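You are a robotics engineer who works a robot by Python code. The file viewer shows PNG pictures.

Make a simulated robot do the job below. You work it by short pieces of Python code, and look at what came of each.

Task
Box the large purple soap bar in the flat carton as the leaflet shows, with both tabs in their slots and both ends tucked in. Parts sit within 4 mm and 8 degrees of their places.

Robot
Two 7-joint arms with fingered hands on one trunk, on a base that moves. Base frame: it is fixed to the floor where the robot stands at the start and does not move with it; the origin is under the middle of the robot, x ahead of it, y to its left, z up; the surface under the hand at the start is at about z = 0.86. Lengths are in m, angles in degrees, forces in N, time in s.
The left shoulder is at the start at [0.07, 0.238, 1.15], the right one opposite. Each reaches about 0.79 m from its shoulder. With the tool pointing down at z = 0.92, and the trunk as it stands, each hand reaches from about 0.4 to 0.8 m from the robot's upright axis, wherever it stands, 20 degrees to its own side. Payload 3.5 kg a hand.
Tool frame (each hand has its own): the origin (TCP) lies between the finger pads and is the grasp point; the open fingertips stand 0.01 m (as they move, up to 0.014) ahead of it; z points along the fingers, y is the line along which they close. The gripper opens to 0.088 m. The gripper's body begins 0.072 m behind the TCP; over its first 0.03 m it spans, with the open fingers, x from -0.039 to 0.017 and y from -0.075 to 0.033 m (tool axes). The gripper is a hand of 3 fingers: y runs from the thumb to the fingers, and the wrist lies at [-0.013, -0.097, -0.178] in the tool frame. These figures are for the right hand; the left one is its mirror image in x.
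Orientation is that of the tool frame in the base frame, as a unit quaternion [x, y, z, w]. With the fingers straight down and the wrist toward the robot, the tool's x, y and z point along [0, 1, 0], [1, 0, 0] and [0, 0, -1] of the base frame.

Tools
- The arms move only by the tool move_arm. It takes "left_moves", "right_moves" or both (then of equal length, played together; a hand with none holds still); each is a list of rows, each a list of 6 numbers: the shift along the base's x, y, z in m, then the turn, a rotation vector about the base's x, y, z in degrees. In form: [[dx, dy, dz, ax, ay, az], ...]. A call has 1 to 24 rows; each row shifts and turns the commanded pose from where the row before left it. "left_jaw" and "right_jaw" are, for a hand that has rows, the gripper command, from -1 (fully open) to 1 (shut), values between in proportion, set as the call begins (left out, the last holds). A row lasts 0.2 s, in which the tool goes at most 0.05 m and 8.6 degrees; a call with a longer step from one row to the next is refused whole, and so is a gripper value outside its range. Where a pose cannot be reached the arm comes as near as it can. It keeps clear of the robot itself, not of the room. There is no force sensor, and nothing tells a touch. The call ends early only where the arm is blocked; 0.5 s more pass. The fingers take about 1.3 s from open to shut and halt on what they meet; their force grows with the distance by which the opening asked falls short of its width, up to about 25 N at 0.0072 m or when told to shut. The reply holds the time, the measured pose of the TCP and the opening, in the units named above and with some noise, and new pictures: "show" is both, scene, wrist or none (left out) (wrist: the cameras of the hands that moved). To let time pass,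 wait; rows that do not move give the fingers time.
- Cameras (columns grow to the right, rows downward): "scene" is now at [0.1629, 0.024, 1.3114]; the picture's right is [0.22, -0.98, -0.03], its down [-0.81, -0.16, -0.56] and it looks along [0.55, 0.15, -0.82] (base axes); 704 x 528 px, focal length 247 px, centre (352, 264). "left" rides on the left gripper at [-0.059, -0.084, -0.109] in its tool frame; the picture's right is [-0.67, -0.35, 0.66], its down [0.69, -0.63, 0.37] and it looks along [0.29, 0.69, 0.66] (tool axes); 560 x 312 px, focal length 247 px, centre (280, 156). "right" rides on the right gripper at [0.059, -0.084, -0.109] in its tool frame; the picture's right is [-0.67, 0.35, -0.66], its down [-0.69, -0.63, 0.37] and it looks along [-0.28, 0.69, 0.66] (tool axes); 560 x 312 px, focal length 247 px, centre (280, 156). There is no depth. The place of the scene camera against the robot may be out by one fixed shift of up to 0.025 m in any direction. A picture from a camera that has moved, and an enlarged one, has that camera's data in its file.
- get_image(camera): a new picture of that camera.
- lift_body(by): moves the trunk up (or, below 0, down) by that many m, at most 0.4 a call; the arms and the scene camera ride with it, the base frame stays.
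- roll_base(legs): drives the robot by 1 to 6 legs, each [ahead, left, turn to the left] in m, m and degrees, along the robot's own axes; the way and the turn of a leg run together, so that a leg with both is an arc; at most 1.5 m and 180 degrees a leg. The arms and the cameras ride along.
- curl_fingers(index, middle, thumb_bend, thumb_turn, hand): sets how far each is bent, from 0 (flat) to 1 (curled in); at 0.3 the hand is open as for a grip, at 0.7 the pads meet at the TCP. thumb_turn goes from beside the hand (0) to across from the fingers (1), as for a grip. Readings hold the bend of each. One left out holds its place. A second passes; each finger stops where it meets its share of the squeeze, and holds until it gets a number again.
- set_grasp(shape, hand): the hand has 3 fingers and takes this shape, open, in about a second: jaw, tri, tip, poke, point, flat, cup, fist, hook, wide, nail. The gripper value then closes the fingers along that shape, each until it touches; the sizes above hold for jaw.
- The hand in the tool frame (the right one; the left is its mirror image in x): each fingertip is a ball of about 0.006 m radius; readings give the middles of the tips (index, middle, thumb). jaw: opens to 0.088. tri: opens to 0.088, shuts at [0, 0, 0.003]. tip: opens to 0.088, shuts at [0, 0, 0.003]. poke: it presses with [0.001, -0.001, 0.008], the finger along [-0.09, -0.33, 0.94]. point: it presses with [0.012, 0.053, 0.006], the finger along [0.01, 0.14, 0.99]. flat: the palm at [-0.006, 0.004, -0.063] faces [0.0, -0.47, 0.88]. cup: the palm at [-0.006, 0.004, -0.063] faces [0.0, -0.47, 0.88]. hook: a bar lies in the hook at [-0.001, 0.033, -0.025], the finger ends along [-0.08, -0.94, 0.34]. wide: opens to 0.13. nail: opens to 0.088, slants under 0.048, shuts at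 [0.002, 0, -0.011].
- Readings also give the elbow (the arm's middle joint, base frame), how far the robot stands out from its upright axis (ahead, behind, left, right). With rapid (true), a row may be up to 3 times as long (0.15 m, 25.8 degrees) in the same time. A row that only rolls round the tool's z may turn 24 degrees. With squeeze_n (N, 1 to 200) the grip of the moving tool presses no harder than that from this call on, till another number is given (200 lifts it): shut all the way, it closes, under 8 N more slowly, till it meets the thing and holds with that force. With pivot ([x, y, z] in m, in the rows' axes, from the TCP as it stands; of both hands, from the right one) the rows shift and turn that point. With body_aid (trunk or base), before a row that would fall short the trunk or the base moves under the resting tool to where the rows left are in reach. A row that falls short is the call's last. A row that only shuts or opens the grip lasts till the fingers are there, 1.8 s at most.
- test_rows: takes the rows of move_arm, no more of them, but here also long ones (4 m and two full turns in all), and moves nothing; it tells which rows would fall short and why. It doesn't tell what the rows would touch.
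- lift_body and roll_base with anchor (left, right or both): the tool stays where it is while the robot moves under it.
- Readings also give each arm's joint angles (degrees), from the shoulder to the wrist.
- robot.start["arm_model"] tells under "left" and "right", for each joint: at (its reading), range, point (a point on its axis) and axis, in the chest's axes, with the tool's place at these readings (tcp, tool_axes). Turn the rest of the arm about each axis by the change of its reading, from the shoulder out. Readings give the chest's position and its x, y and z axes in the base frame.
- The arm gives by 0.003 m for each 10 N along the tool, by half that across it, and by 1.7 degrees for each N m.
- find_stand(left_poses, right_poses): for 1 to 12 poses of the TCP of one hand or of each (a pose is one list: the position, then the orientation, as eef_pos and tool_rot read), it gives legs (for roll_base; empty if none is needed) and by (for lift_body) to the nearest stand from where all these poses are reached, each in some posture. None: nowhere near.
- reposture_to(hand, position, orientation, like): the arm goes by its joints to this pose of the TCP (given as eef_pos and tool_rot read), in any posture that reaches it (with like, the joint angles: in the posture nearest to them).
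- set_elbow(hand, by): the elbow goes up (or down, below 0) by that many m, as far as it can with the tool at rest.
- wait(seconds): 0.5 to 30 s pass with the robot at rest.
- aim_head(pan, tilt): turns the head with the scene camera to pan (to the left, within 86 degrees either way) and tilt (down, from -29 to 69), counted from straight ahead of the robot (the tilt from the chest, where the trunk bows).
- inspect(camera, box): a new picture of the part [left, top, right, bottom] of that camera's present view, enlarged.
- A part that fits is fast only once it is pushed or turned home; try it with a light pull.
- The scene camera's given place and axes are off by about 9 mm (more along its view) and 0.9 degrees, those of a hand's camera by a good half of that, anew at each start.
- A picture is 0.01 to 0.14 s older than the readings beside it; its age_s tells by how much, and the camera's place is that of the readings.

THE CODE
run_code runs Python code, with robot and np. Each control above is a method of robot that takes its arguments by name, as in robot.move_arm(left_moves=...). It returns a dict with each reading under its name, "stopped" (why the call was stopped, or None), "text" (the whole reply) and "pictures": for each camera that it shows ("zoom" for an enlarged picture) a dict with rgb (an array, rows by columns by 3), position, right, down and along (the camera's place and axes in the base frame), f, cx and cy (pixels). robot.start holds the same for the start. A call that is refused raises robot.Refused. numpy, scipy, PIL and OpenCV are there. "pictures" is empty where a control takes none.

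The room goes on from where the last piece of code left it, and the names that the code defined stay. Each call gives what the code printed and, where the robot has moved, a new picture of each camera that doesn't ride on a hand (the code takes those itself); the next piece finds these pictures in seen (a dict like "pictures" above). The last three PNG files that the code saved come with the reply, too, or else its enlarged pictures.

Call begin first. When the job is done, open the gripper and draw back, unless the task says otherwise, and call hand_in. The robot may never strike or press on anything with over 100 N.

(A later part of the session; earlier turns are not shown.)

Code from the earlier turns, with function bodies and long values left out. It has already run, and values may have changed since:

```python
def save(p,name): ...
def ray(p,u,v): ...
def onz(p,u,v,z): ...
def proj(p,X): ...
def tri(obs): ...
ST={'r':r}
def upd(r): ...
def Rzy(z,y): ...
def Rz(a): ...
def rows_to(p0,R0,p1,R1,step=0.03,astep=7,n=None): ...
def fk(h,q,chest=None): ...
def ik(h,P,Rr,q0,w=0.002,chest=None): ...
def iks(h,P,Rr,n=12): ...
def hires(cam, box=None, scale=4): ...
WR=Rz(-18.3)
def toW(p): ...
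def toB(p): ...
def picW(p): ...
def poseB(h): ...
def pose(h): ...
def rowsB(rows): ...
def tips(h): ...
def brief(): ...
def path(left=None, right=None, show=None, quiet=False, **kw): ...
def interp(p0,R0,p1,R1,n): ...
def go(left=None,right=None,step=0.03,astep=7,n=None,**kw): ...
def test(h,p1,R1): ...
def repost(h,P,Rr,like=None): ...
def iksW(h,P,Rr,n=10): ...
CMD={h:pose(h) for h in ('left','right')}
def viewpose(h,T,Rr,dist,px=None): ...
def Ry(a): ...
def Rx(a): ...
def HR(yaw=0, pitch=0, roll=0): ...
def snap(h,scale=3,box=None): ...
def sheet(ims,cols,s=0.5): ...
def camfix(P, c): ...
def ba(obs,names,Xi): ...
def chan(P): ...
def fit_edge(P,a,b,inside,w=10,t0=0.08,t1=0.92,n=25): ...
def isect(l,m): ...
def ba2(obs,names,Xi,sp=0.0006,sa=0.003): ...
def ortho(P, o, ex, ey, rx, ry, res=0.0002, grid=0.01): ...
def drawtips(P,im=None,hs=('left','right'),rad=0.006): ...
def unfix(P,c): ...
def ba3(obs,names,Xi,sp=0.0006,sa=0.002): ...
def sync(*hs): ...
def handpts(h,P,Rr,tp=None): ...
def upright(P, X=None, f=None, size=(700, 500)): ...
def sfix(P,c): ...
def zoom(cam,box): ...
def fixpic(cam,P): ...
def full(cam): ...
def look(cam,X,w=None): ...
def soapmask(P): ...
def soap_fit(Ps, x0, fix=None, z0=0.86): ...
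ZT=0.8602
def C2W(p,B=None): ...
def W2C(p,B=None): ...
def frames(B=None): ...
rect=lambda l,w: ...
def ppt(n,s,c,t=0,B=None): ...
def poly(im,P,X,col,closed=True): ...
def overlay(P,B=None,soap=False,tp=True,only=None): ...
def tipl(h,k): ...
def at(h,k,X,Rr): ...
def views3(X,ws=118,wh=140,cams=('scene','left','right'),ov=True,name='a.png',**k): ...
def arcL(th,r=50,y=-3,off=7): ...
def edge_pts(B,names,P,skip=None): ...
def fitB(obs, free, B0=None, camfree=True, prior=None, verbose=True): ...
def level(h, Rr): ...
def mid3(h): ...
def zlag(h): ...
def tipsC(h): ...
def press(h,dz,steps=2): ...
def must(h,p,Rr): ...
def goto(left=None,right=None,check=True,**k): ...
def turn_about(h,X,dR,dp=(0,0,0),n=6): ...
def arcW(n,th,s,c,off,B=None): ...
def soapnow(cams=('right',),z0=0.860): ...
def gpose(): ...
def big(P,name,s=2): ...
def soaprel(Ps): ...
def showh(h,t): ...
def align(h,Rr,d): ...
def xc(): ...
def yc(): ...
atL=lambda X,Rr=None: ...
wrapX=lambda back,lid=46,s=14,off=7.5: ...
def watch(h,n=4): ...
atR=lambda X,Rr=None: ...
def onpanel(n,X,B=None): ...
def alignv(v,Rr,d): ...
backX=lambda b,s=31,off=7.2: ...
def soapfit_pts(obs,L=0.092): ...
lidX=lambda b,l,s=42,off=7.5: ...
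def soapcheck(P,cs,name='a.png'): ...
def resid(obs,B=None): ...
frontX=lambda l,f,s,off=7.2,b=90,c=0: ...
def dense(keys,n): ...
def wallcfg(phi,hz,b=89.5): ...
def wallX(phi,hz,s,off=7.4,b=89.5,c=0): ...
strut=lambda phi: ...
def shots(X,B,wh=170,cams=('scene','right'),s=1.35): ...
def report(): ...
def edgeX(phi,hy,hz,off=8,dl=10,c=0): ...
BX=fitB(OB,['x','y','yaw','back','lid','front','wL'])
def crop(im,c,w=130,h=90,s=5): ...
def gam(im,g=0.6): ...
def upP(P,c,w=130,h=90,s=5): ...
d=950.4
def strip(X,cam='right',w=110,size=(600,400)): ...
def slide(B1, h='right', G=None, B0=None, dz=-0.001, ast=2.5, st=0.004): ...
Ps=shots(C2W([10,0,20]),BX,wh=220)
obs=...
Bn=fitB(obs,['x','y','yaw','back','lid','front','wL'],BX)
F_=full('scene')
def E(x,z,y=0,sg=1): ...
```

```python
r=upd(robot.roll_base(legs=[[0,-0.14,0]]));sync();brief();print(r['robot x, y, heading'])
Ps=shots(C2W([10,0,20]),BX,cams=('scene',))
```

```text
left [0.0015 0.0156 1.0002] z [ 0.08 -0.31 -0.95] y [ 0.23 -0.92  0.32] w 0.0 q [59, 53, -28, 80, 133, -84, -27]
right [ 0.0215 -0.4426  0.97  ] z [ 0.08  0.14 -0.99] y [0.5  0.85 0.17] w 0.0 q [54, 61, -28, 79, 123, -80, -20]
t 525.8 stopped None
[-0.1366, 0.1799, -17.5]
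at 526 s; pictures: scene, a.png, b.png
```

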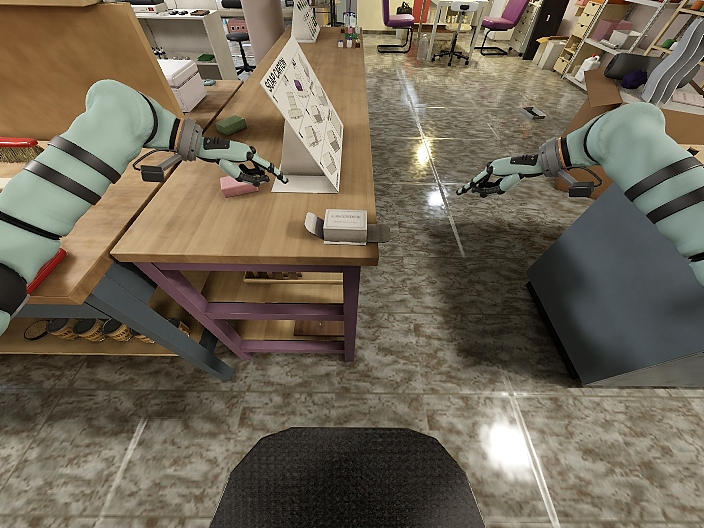

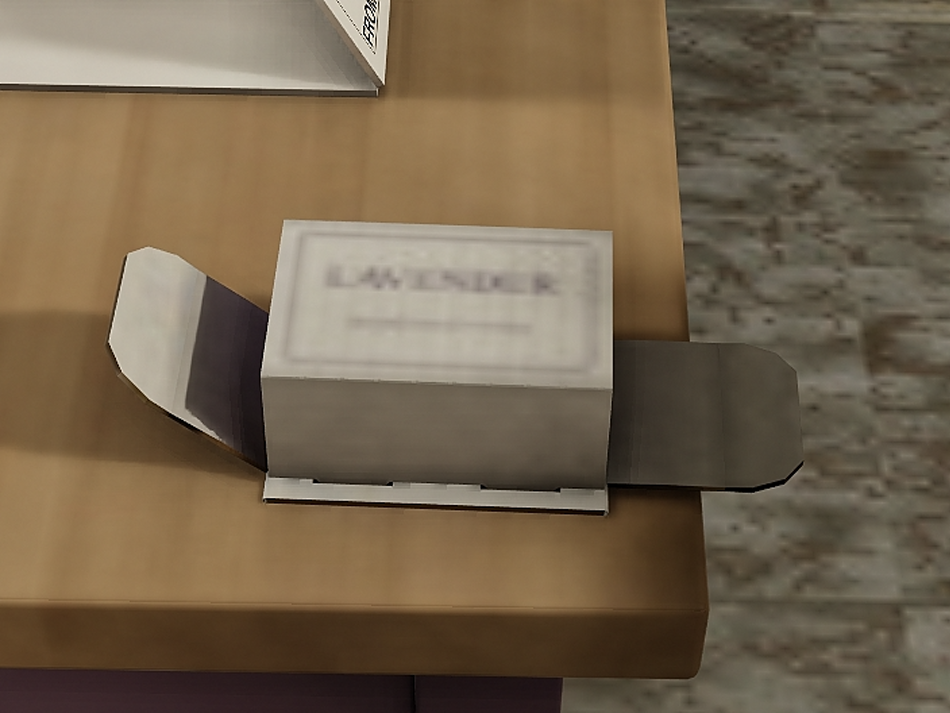

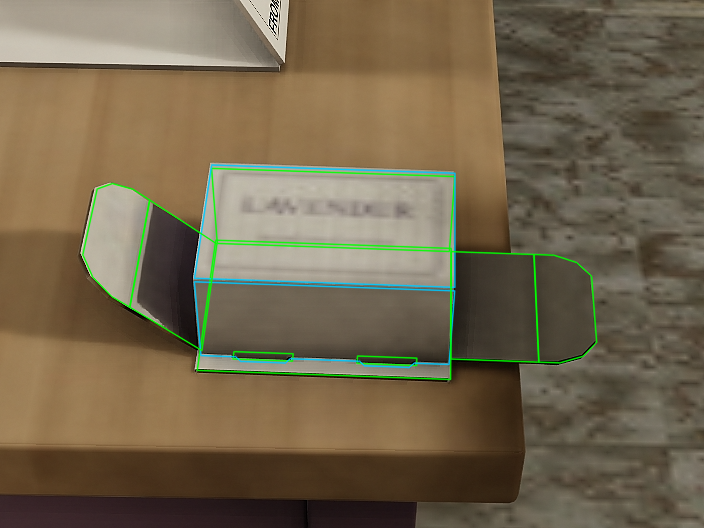

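```python
RL=HR(-20,20);RR=HR(55,45)
TL=tipl('left',0).copy();TR=tipl('right',0).copy()
goto(left=atL(E(16,90,-40)),right=atR(E(110,-12,-25)))
goto(left=atL(E(14,22,-23)),right=atR(E(75,-12,-12)),step=0.015)
brief();print(tipsC('left'),tipsC('right'))
def shots3(X,B=None,wh=150,s=1.0,cams=('scene','left','right'),ws=90,g=0.8):
    B=B or BX;Ps={};ims=[]
    for c in cams:
        P=look(c,X,ws if c=='scene' else wh)
        if c!='scene': P=upright(P,X,size=(600,528))
        P['rgb']=gam(P['rgb'],g);Ps[c]=P;ims.append((np.asarray(P['rgb']),overlay(P,B,only=B.get('only'))))
    save(np.vstack([np.hstack([i[k] for i in ims]) for k in (0,1)]),'a.png');return Ps
Ps=shots3(E(25,10,-10))
```

```text
right err mm [ 1.1 -1.  -1.7]
left err mm [-2.   0.9  0.3]
right err mm [ 0.6 -1.4 -0. ]
left [-0.0451 -0.1862  0.8641] z [ 0.33 -0.12 -0.94] y [ 0.88 -0.32  0.35] w 0.0 q [49, 24, -53, 105, 26, -81, 77]
right [-0.0024 -0.3155  0.8146] z [ 0.41  0.58 -0.71] y [0.4  0.58 0.71] w 0.0 q [25, 27, -11, 79, 119, -50, -66]
t 532.3 stopped None
[[64.0, -25.2, 22.4], [21.3, -86.4, 46.7], [55.7, -58.2, 33.5]] [[127.0, -11.4, -12.1], [199.8, -36.9, -15.8], [153.8, -33.7, -11.1]]
at 532 s; pictures: scene, a.png
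```

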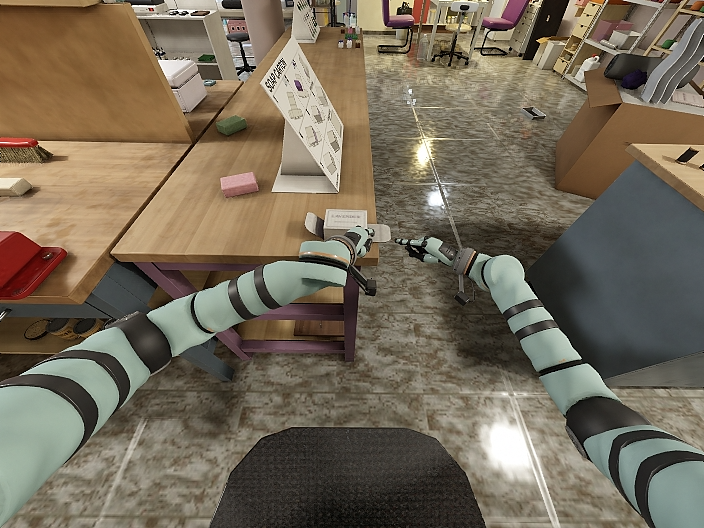

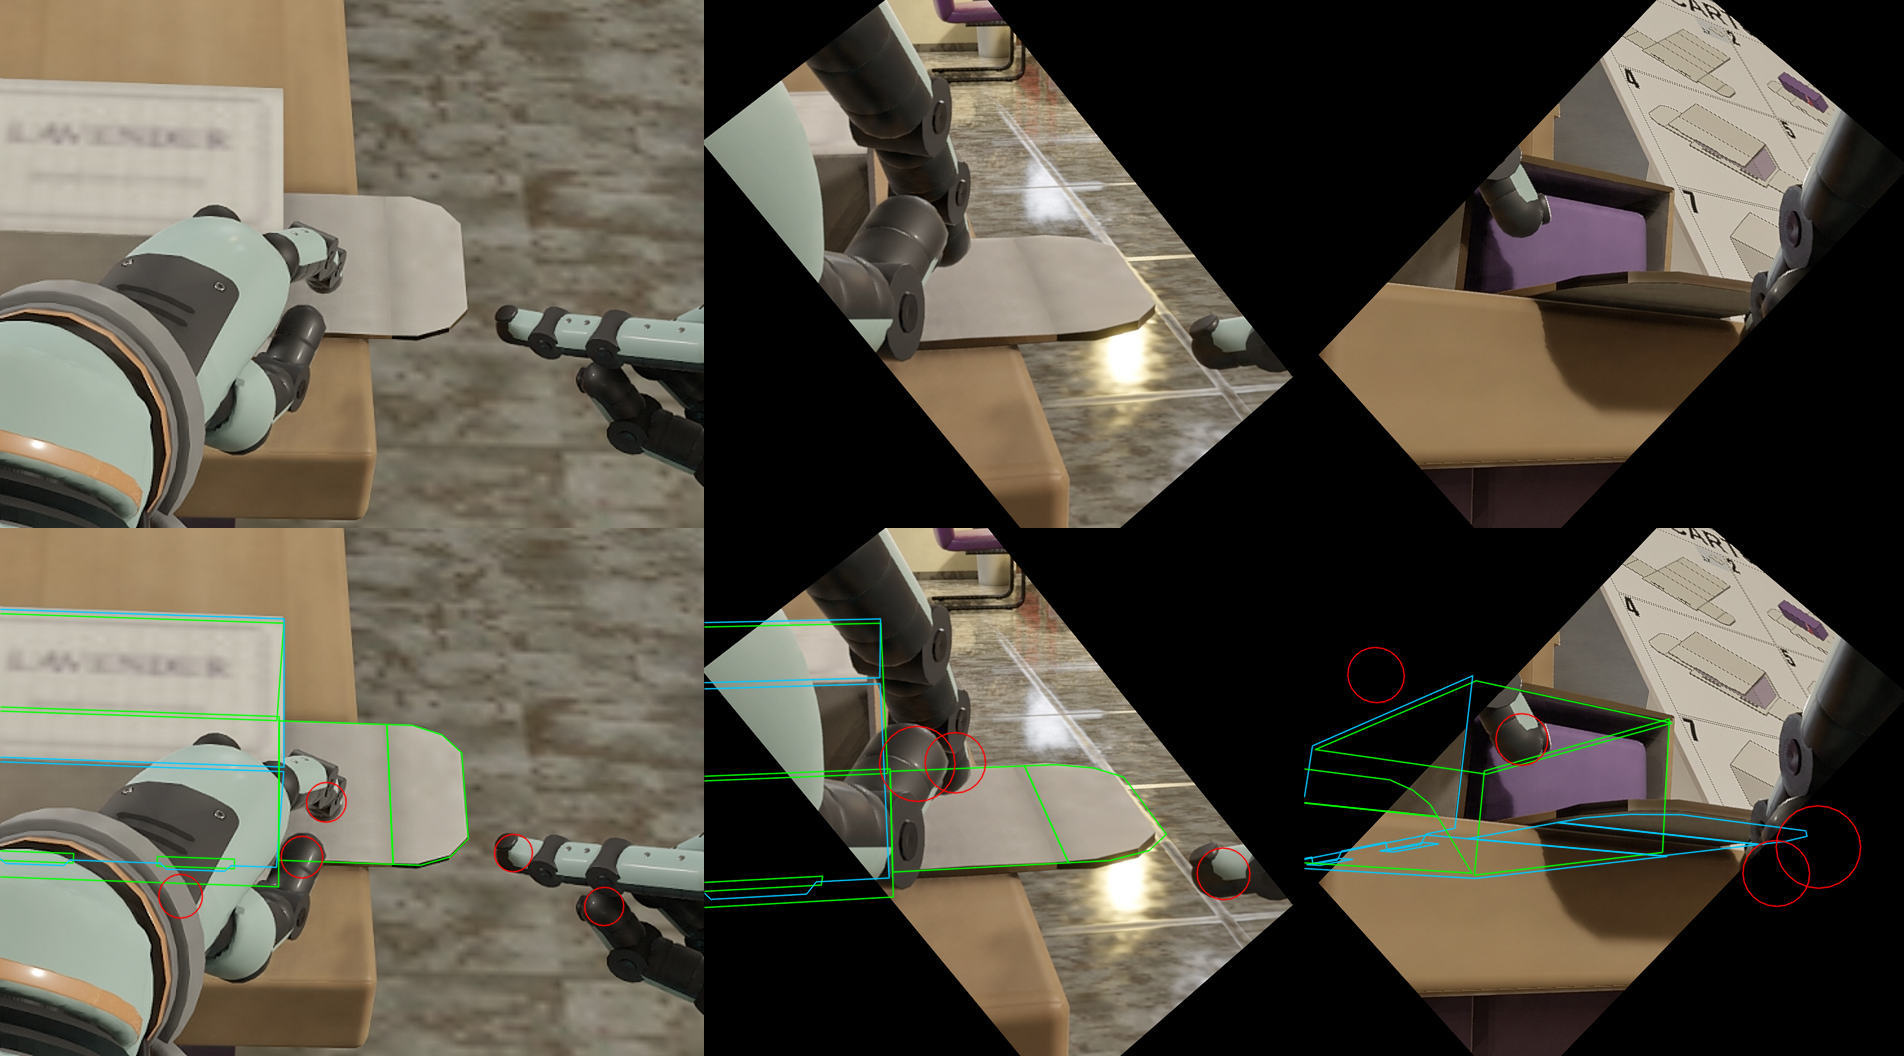

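```python
RL=HR(-18,15)
goto(left=atL(E(13.5,13,-24)),step=0.004);print(tipsC('left'),zlag('left'))
press('left',0.009,steps=3)
Ps=shots3(E(25,10,-10))
```

```text
[[64.4, -24.4, 13.2], [24.8, -84.8, 43.8], [57.7, -56.5, 27.3]] [-0.4 -0.4  0.2]
left lag [-1.5 -0.8 -0.8] [[64.9, -25.5, 9.2], [25.3, -85.9, 39.8], [58.2, -57.6, 23.3]]
left lag [-1.  -0.1  0.6] [[64.2, -25.0, 7.6], [24.6, -85.4, 38.2], [57.5, -57.1, 21.7]]
left lag [-1.8  0.2  2.5] [[64.3, -24.9, 7.9], [24.1, -86.3, 37.0], [57.1, -58.0, 20.7]]
at 536 s; pictures: scene, a.png
```

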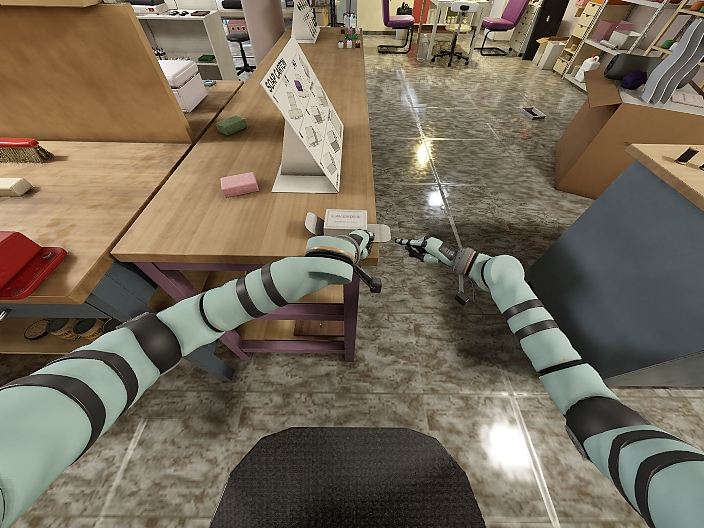

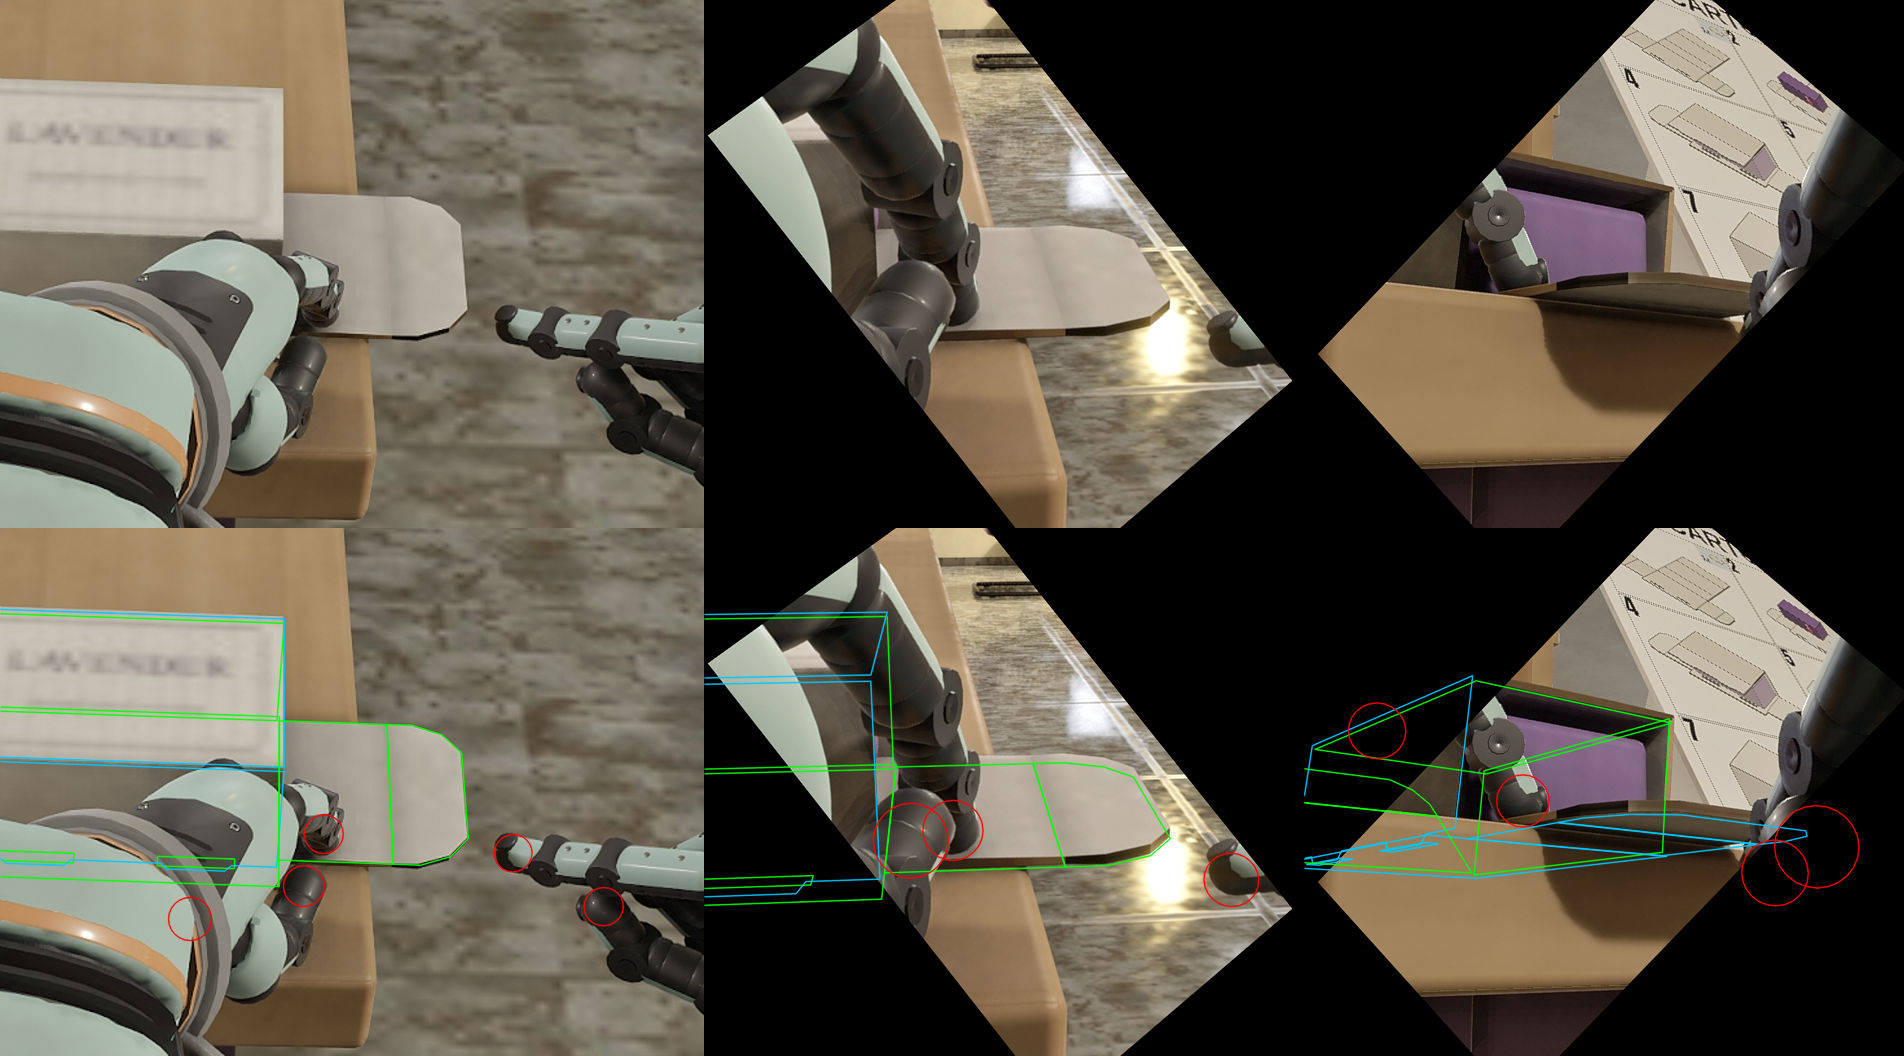

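```python
press('left',0.002,steps=1)
def ball(a,b,s,r=6.7):
    K=np.array([35.5*np.cos(np.radians(a)),1+35.5*np.sin(np.radians(a))]);p=np.radians(a+b)
    return K+s*np.array([np.cos(p),np.sin(p)])+r*np.array([np.sin(p),-np.cos(p)])
YR=-13
goto(right=atR(E(70,-15,YR)),step=0.01);goto(right=atR(E(53,-15,YR)),step=0.006)
path(right=[atR(E(53,z,YR)) for z in (-12,-9)]+[atR(E(*ball(0,b,17),YR)) for b in range(0,61,6)])
print(tipsC('left'),tipsC('right'),zlag('left'),zlag('right'))
Ps=shots3(E(25,10,-10),dict(BX,tR=60))
```

```text
left lag [-1.6  0.1  3.5] [[64.4, -24.7, 7.0], [24.1, -86.2, 36.0], [57.2, -57.9, 19.7]]
right err mm [-0.3 -1.4  0.2]
[[62.5, -27.2, 7.5], [23.9, -87.4, 37.0], [56.9, -59.1, 21.1]] [[101.5, -14.1, 13.7], [174.8, -39.4, 8.0], [128.8, -36.5, 12.7]] [-2.7  0.3  4.7] [-1.2 -1.5 -0.6]
at 544 s; pictures: scene, a.png
```

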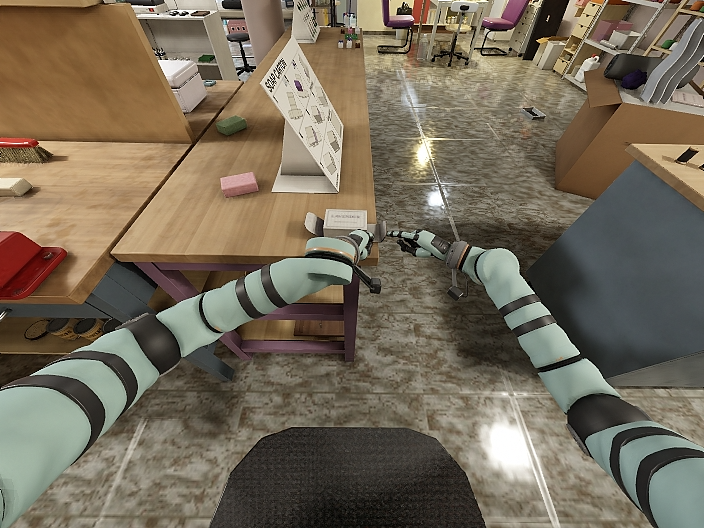

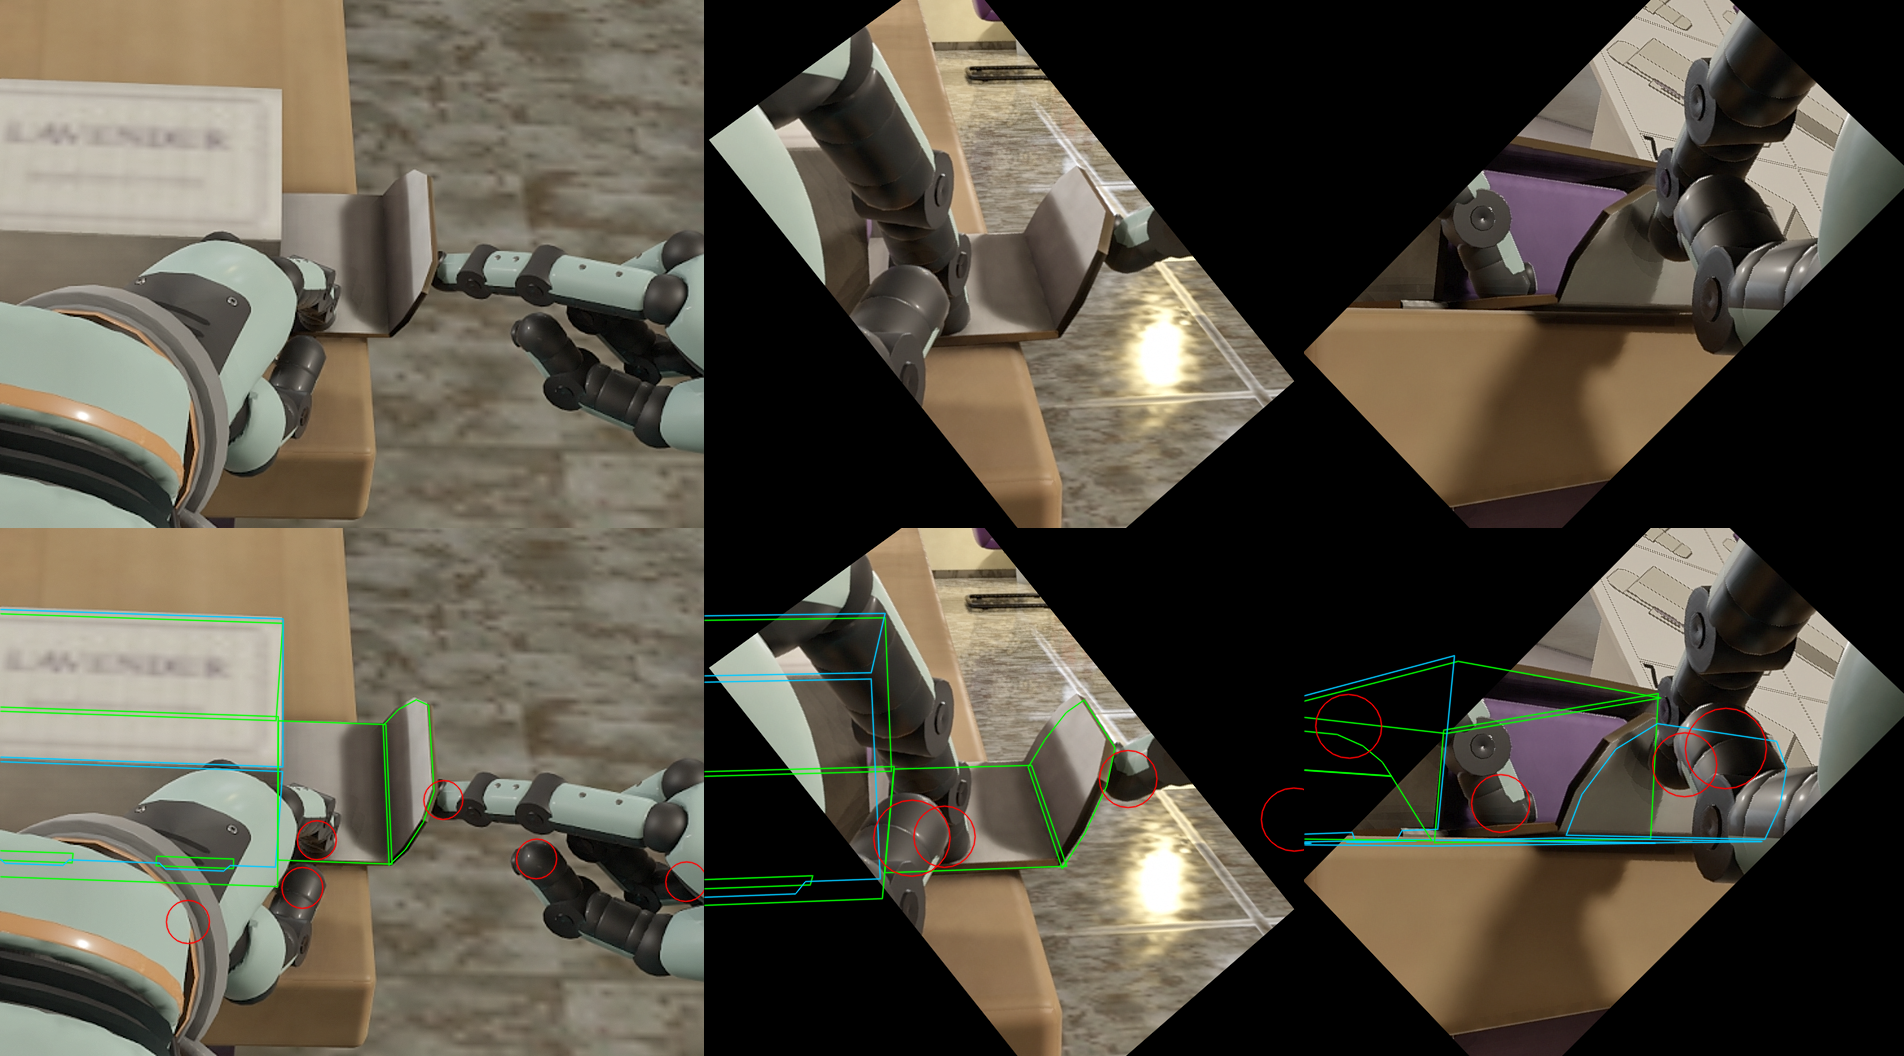

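```python
go(left=(CMD['left'][0]+yc()*0.0015,None),n=2,quiet=True)
path(right=[atR(E(*ball(1,b,17),YR)) for b in range(66,121,6)])
print(tipsC('left'),tipsC('right'),zlag('left'),zlag('right'))
Ps=shots3(E(25,10,-10),dict(BX,tR=120,wR=1))
```

```text
[[62.8, -25.1, 6.1], [24.1, -86.0, 36.4], [57.2, -57.7, 20.3]] [[82.7, -12.1, 24.2], [156.5, -37.4, 16.0], [110.5, -34.4, 20.8]] [-2.8  0.1  4. ] [ 1.  -0.5  0.2]
at 548 s; pictures: scene, a.png
```

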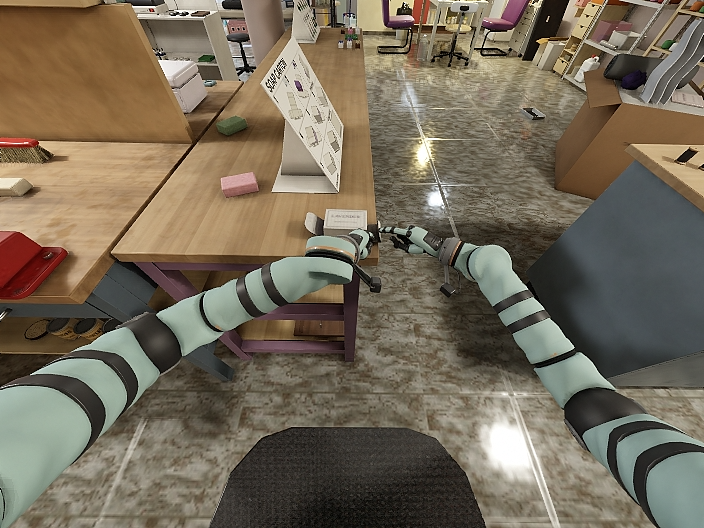

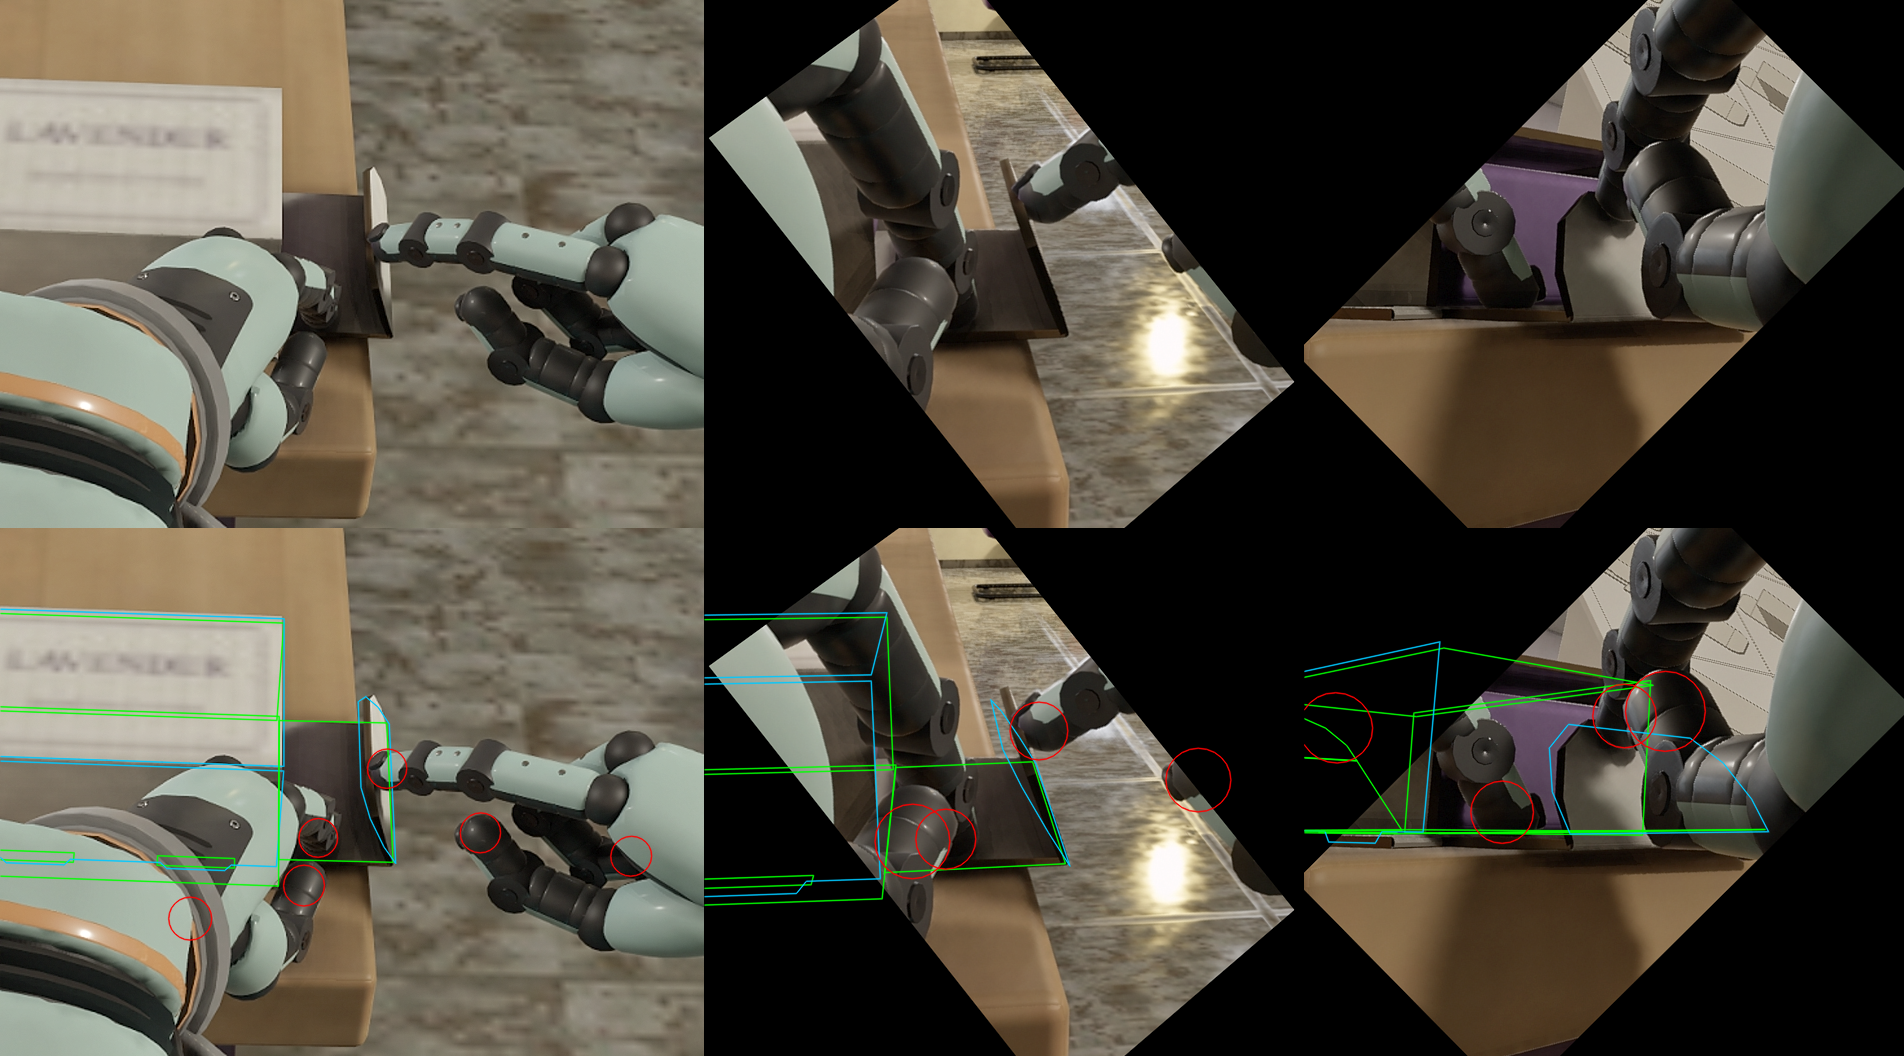

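```python
obs=[(Ps['scene'],1,[('tR',24,19,1,364,175),('tR',0,-31,-1,392,336)]),(Ps['left'],1,[('tR',24,19,1,1001-704,161),('tR',0,-31,-1,1068-704,334)]),(Ps['right'],1,[('tR',24,-19,-1,1587-1304,194)])]
fitB(obs,['wR','tR'],dict(BX,tR=113))
path(right=[atR(E(*ball(0,b,17),YR)) for b in range(112,39,-12)])
Ps=shots3(E(25,10,-10),dict(BX,tR=75))
```

```text
{'x': 0.0241, 'y': -0.1518, 'yaw': -91.4, 'back': 85.3, 'lid': 94.6, 'front': 84.4, 'wR': -0.7, 'tR': 109.9, 'wL': 41.8, 'tL': -0.7} cam [-0.  -0.5  0.  -0.2 -0.2 -1.9 -0.2  0.1  0.6] rms 1.97 max 7.5
right err mm [-0.1 -2.1  3.6] deg 1.0
at 550 s; pictures: scene, a.png
```

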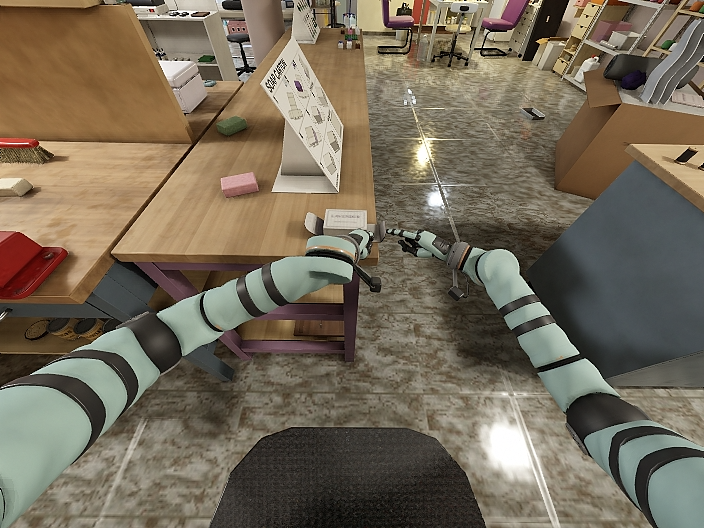

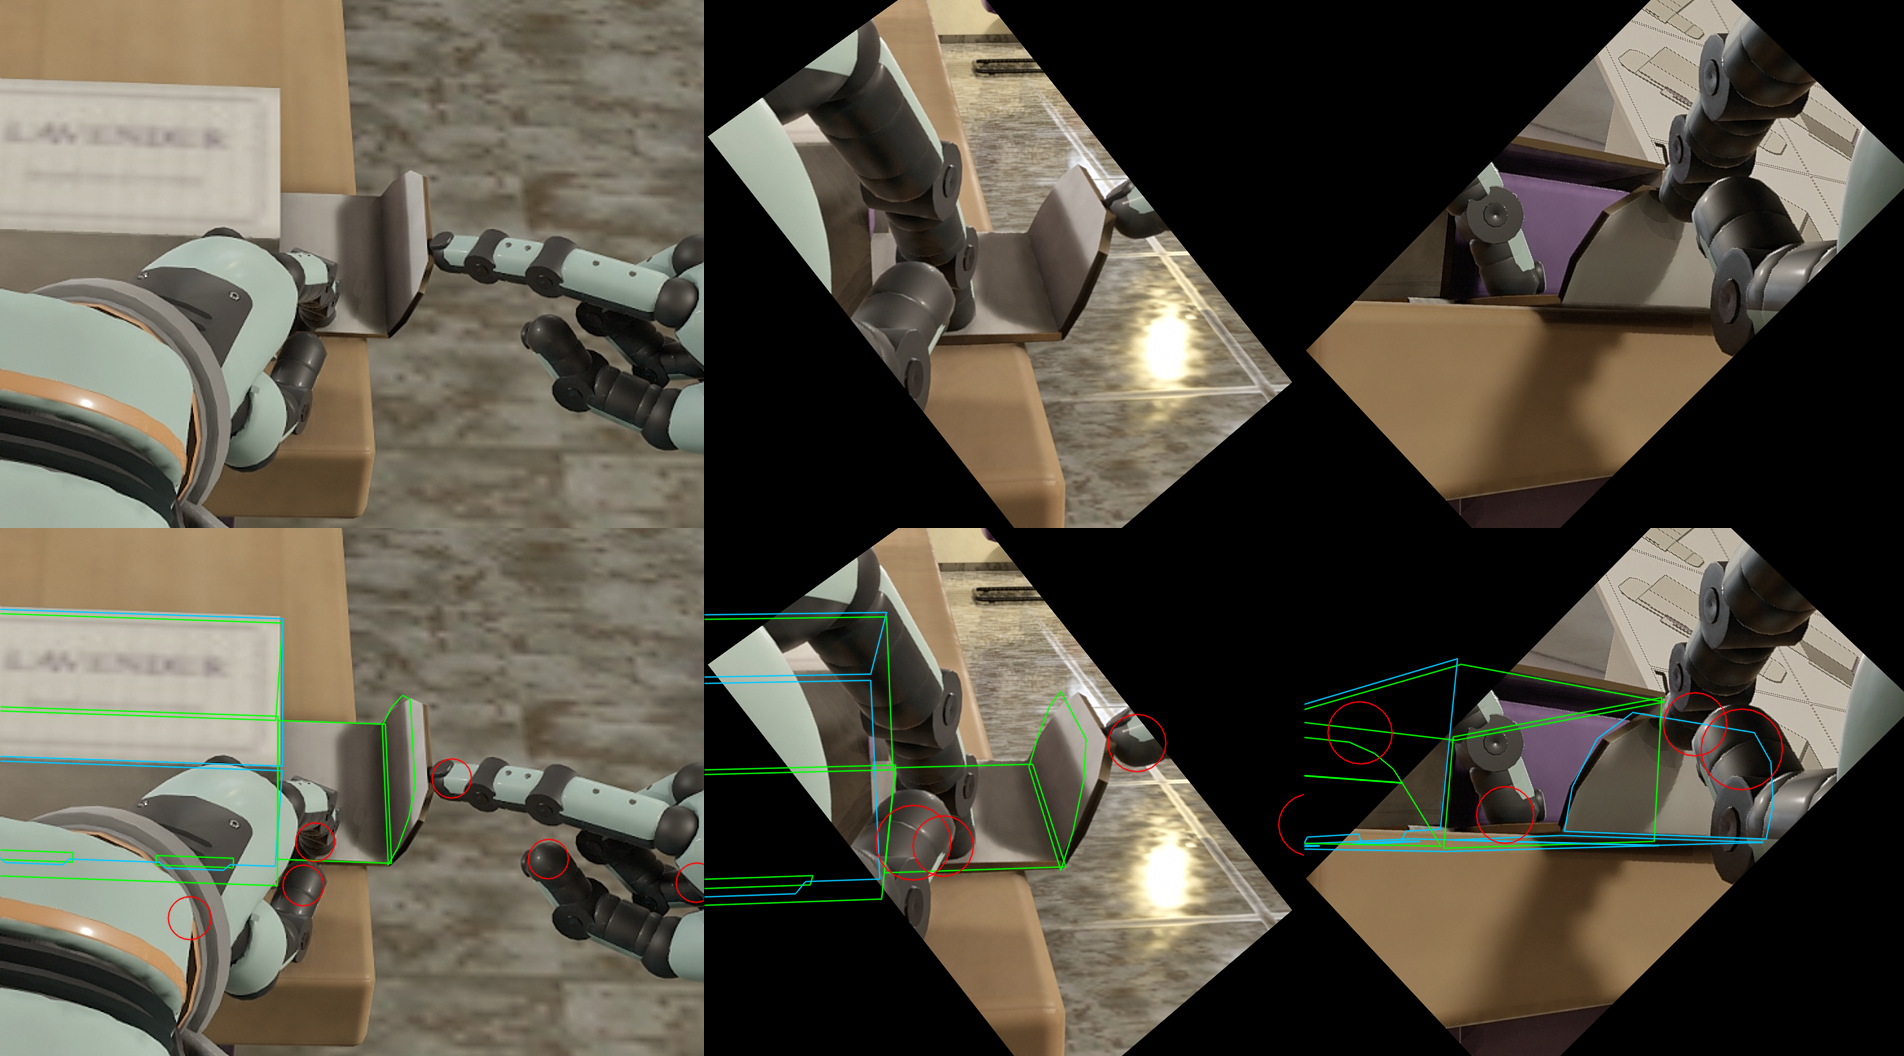

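```python
print(tipsC('right'),tipl('right',0),TR)
Pz=upright(look('left',E(48,20,-13),60),E(48,20,-13),size=(700,528));
go(right=atR(E(53,20,YR)),step=0.004,quiet=True);print(tipsC('right'),zlag('right'))
go(right=atR(E(68,24,YR)),step=0.004,quiet=True);print(tipsC('right'),zlag('right'))
big(gam(Pz['rgb'],0.7),'b.png',1.2)
Ps=shots3(E(25,10,-10),dict(BX,tR=75))
```

```text
[[103.4, -12.3, 21.2], [178.9, -38.3, 6.0], [132.9, -35.6, 11.4]] [ 0.0116  0.0593 -0.0026] [0.0113 0.05   0.0025]
[[108.1, -14.1, 18.4], [177.2, -37.4, 17.6], [131.2, -34.4, 22.8]] [ 0.9 -0.4  1.8]
[[119.6, -13.6, 27.8], [192.8, -38.7, 20.1], [146.7, -36.0, 24.9]] [-0.6 -1.1 -0. ]
at 552 s; pictures: scene, b.png, a.png
```

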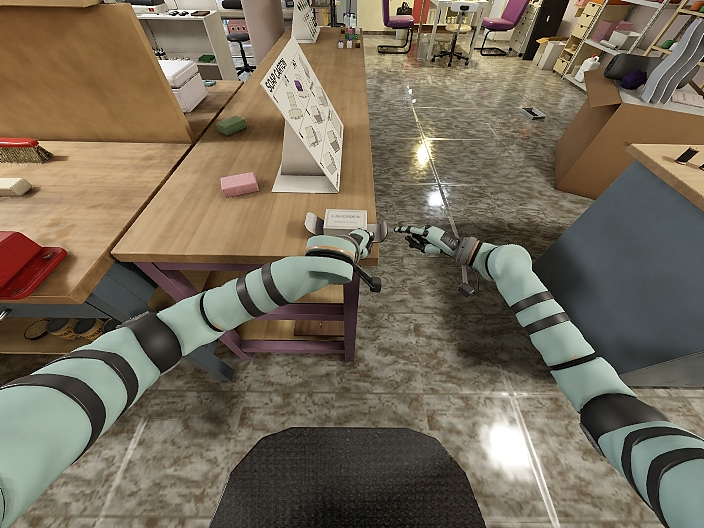

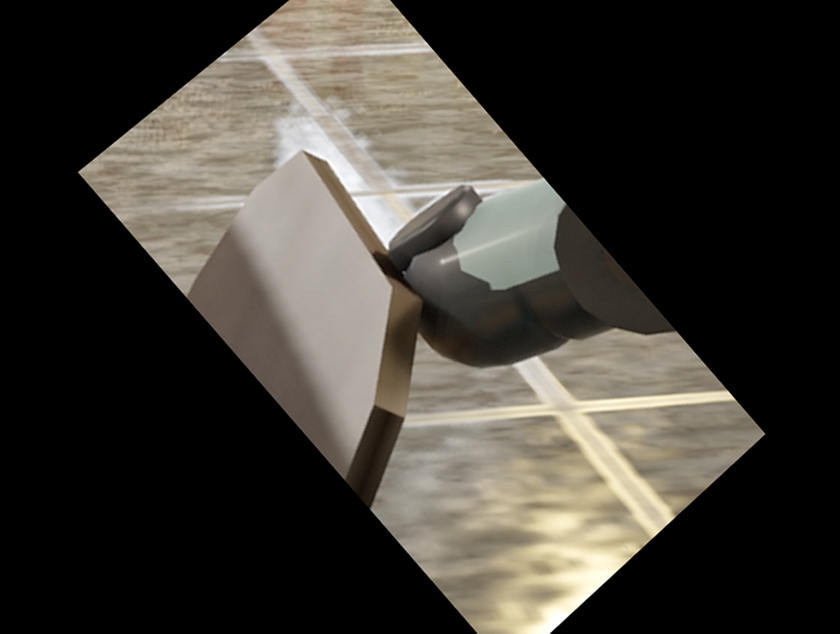

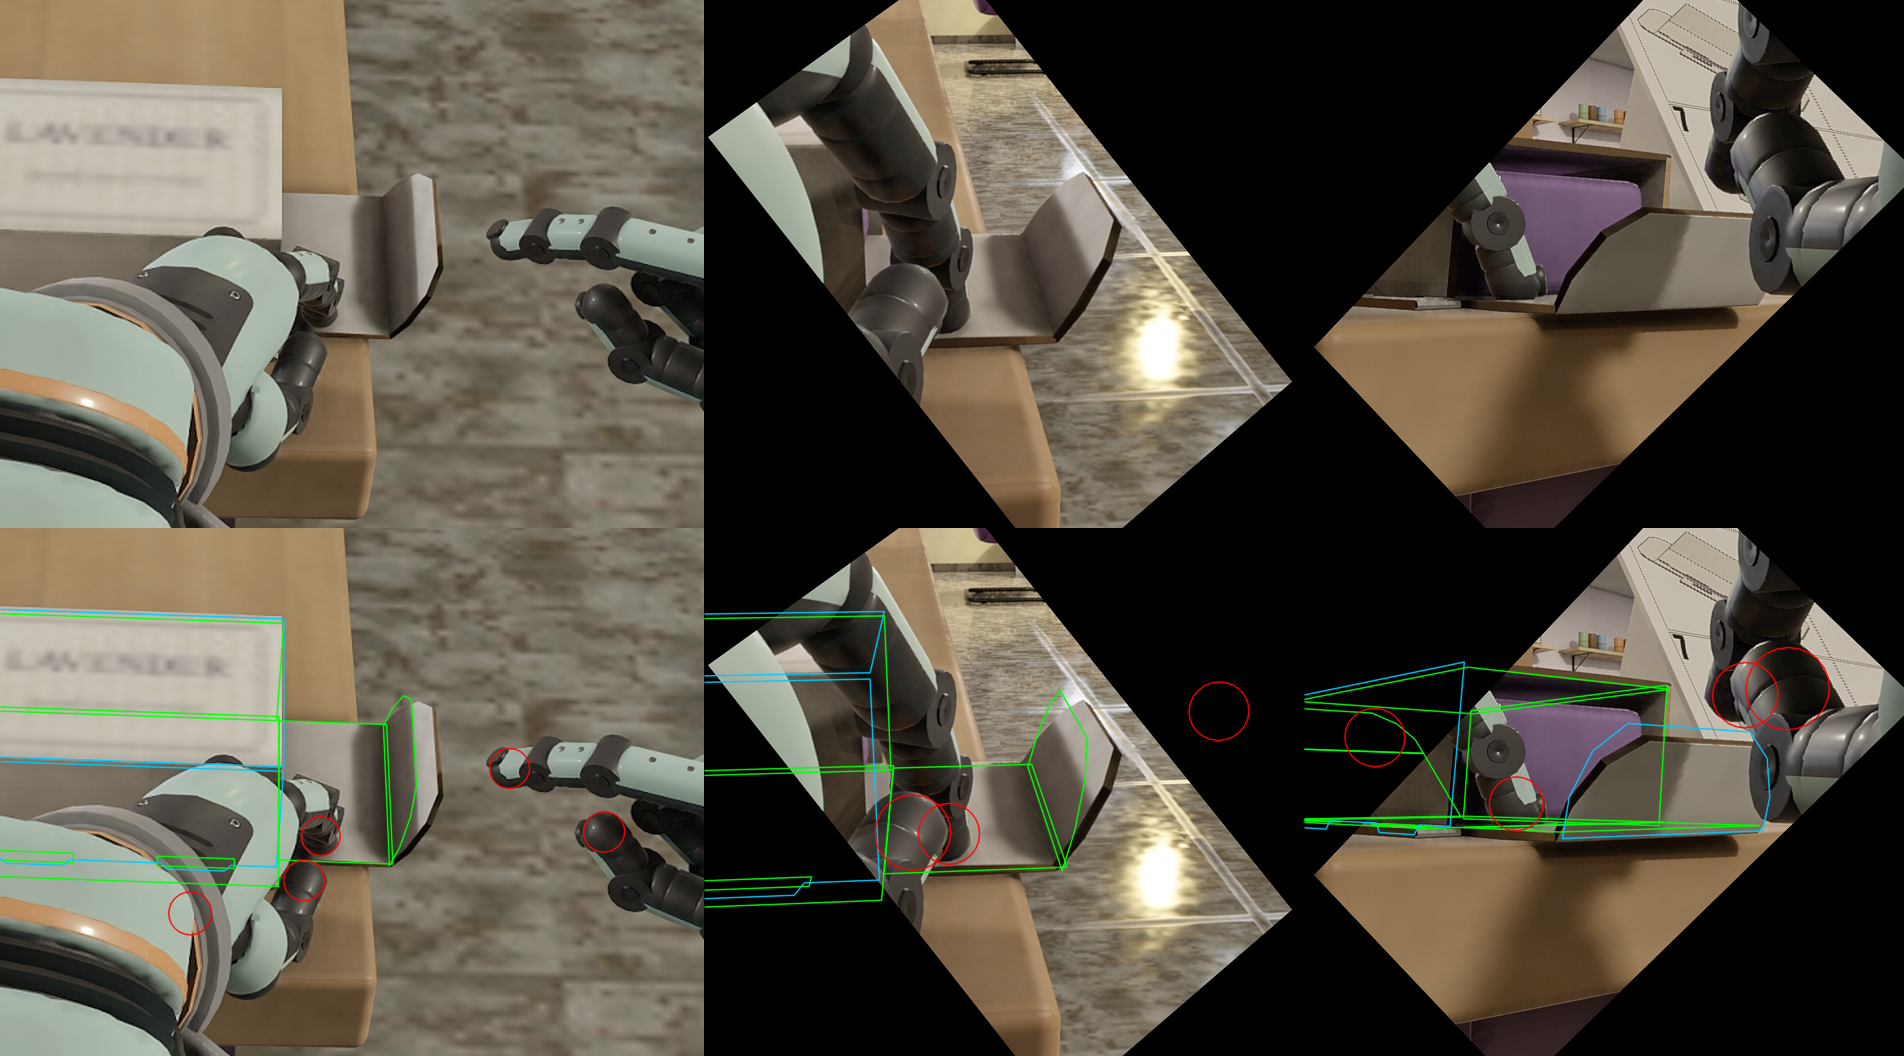

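```python
def fitear(Ps,pts,B0,side='R'):
    off={'scene':0,'left':704,'right':1304}
    obs=[(Ps[c],1,[(n,s,cc,t,u-off[c],v) for n,s,cc,t,u,v in pl]) for c,pl in pts.items()]
    return fitB(obs,['w'+side,'t'+side],B0)
fitear(Ps,{'scene':[('tR',24,19,1,432,180),('tR',24,-19,1,438,267),('tR',0,-31,-1,391,338)],'left':[('tR',24,19,1,1086,176),('tR',0,-31,-1,1057,343)]},dict(BX,tR=55))
TR=tipl('right',0).copy();print(TR)
goto(right=atR(E(*ball(0,35,14),YR)),step=0.006)
path(right=[atR(E(*ball(0,b,14),YR)) for b in range(40,126,7)])
print(tipsC('left'),tipsC('right'),zlag('left'),zlag('right'),tipl('right',0))
Ps=shots3(E(25,10,-10),dict(BX,tR=124,wR=0))
```

```text
{'x': 0.0241, 'y': -0.1518, 'yaw': -91.4, 'back': 85.3, 'lid': 94.6, 'front': 84.4, 'wR': 0.5, 'tR': 52.6, 'wL': 41.8, 'tL': -0.7} cam [ 0.  -1.   0.1 -0.2 -2.  -0.1] rms 2.33 max 8.0
[0.011  0.0529 0.0001]
right err mm [-1.   1.3  2.5]
[[63.4, -24.2, 7.2], [24.4, -84.7, 37.3], [57.4, -56.5, 21.0]] [[83.4, -14.6, 17.1], [157.5, -39.4, 8.7], [111.5, -36.2, 13.5]] [-1.7 -0.1  4.8] [-0.5 -0.6 -0. ] [ 0.0125  0.0537 -0.0001]
at 558 s; pictures: scene, a.png
```

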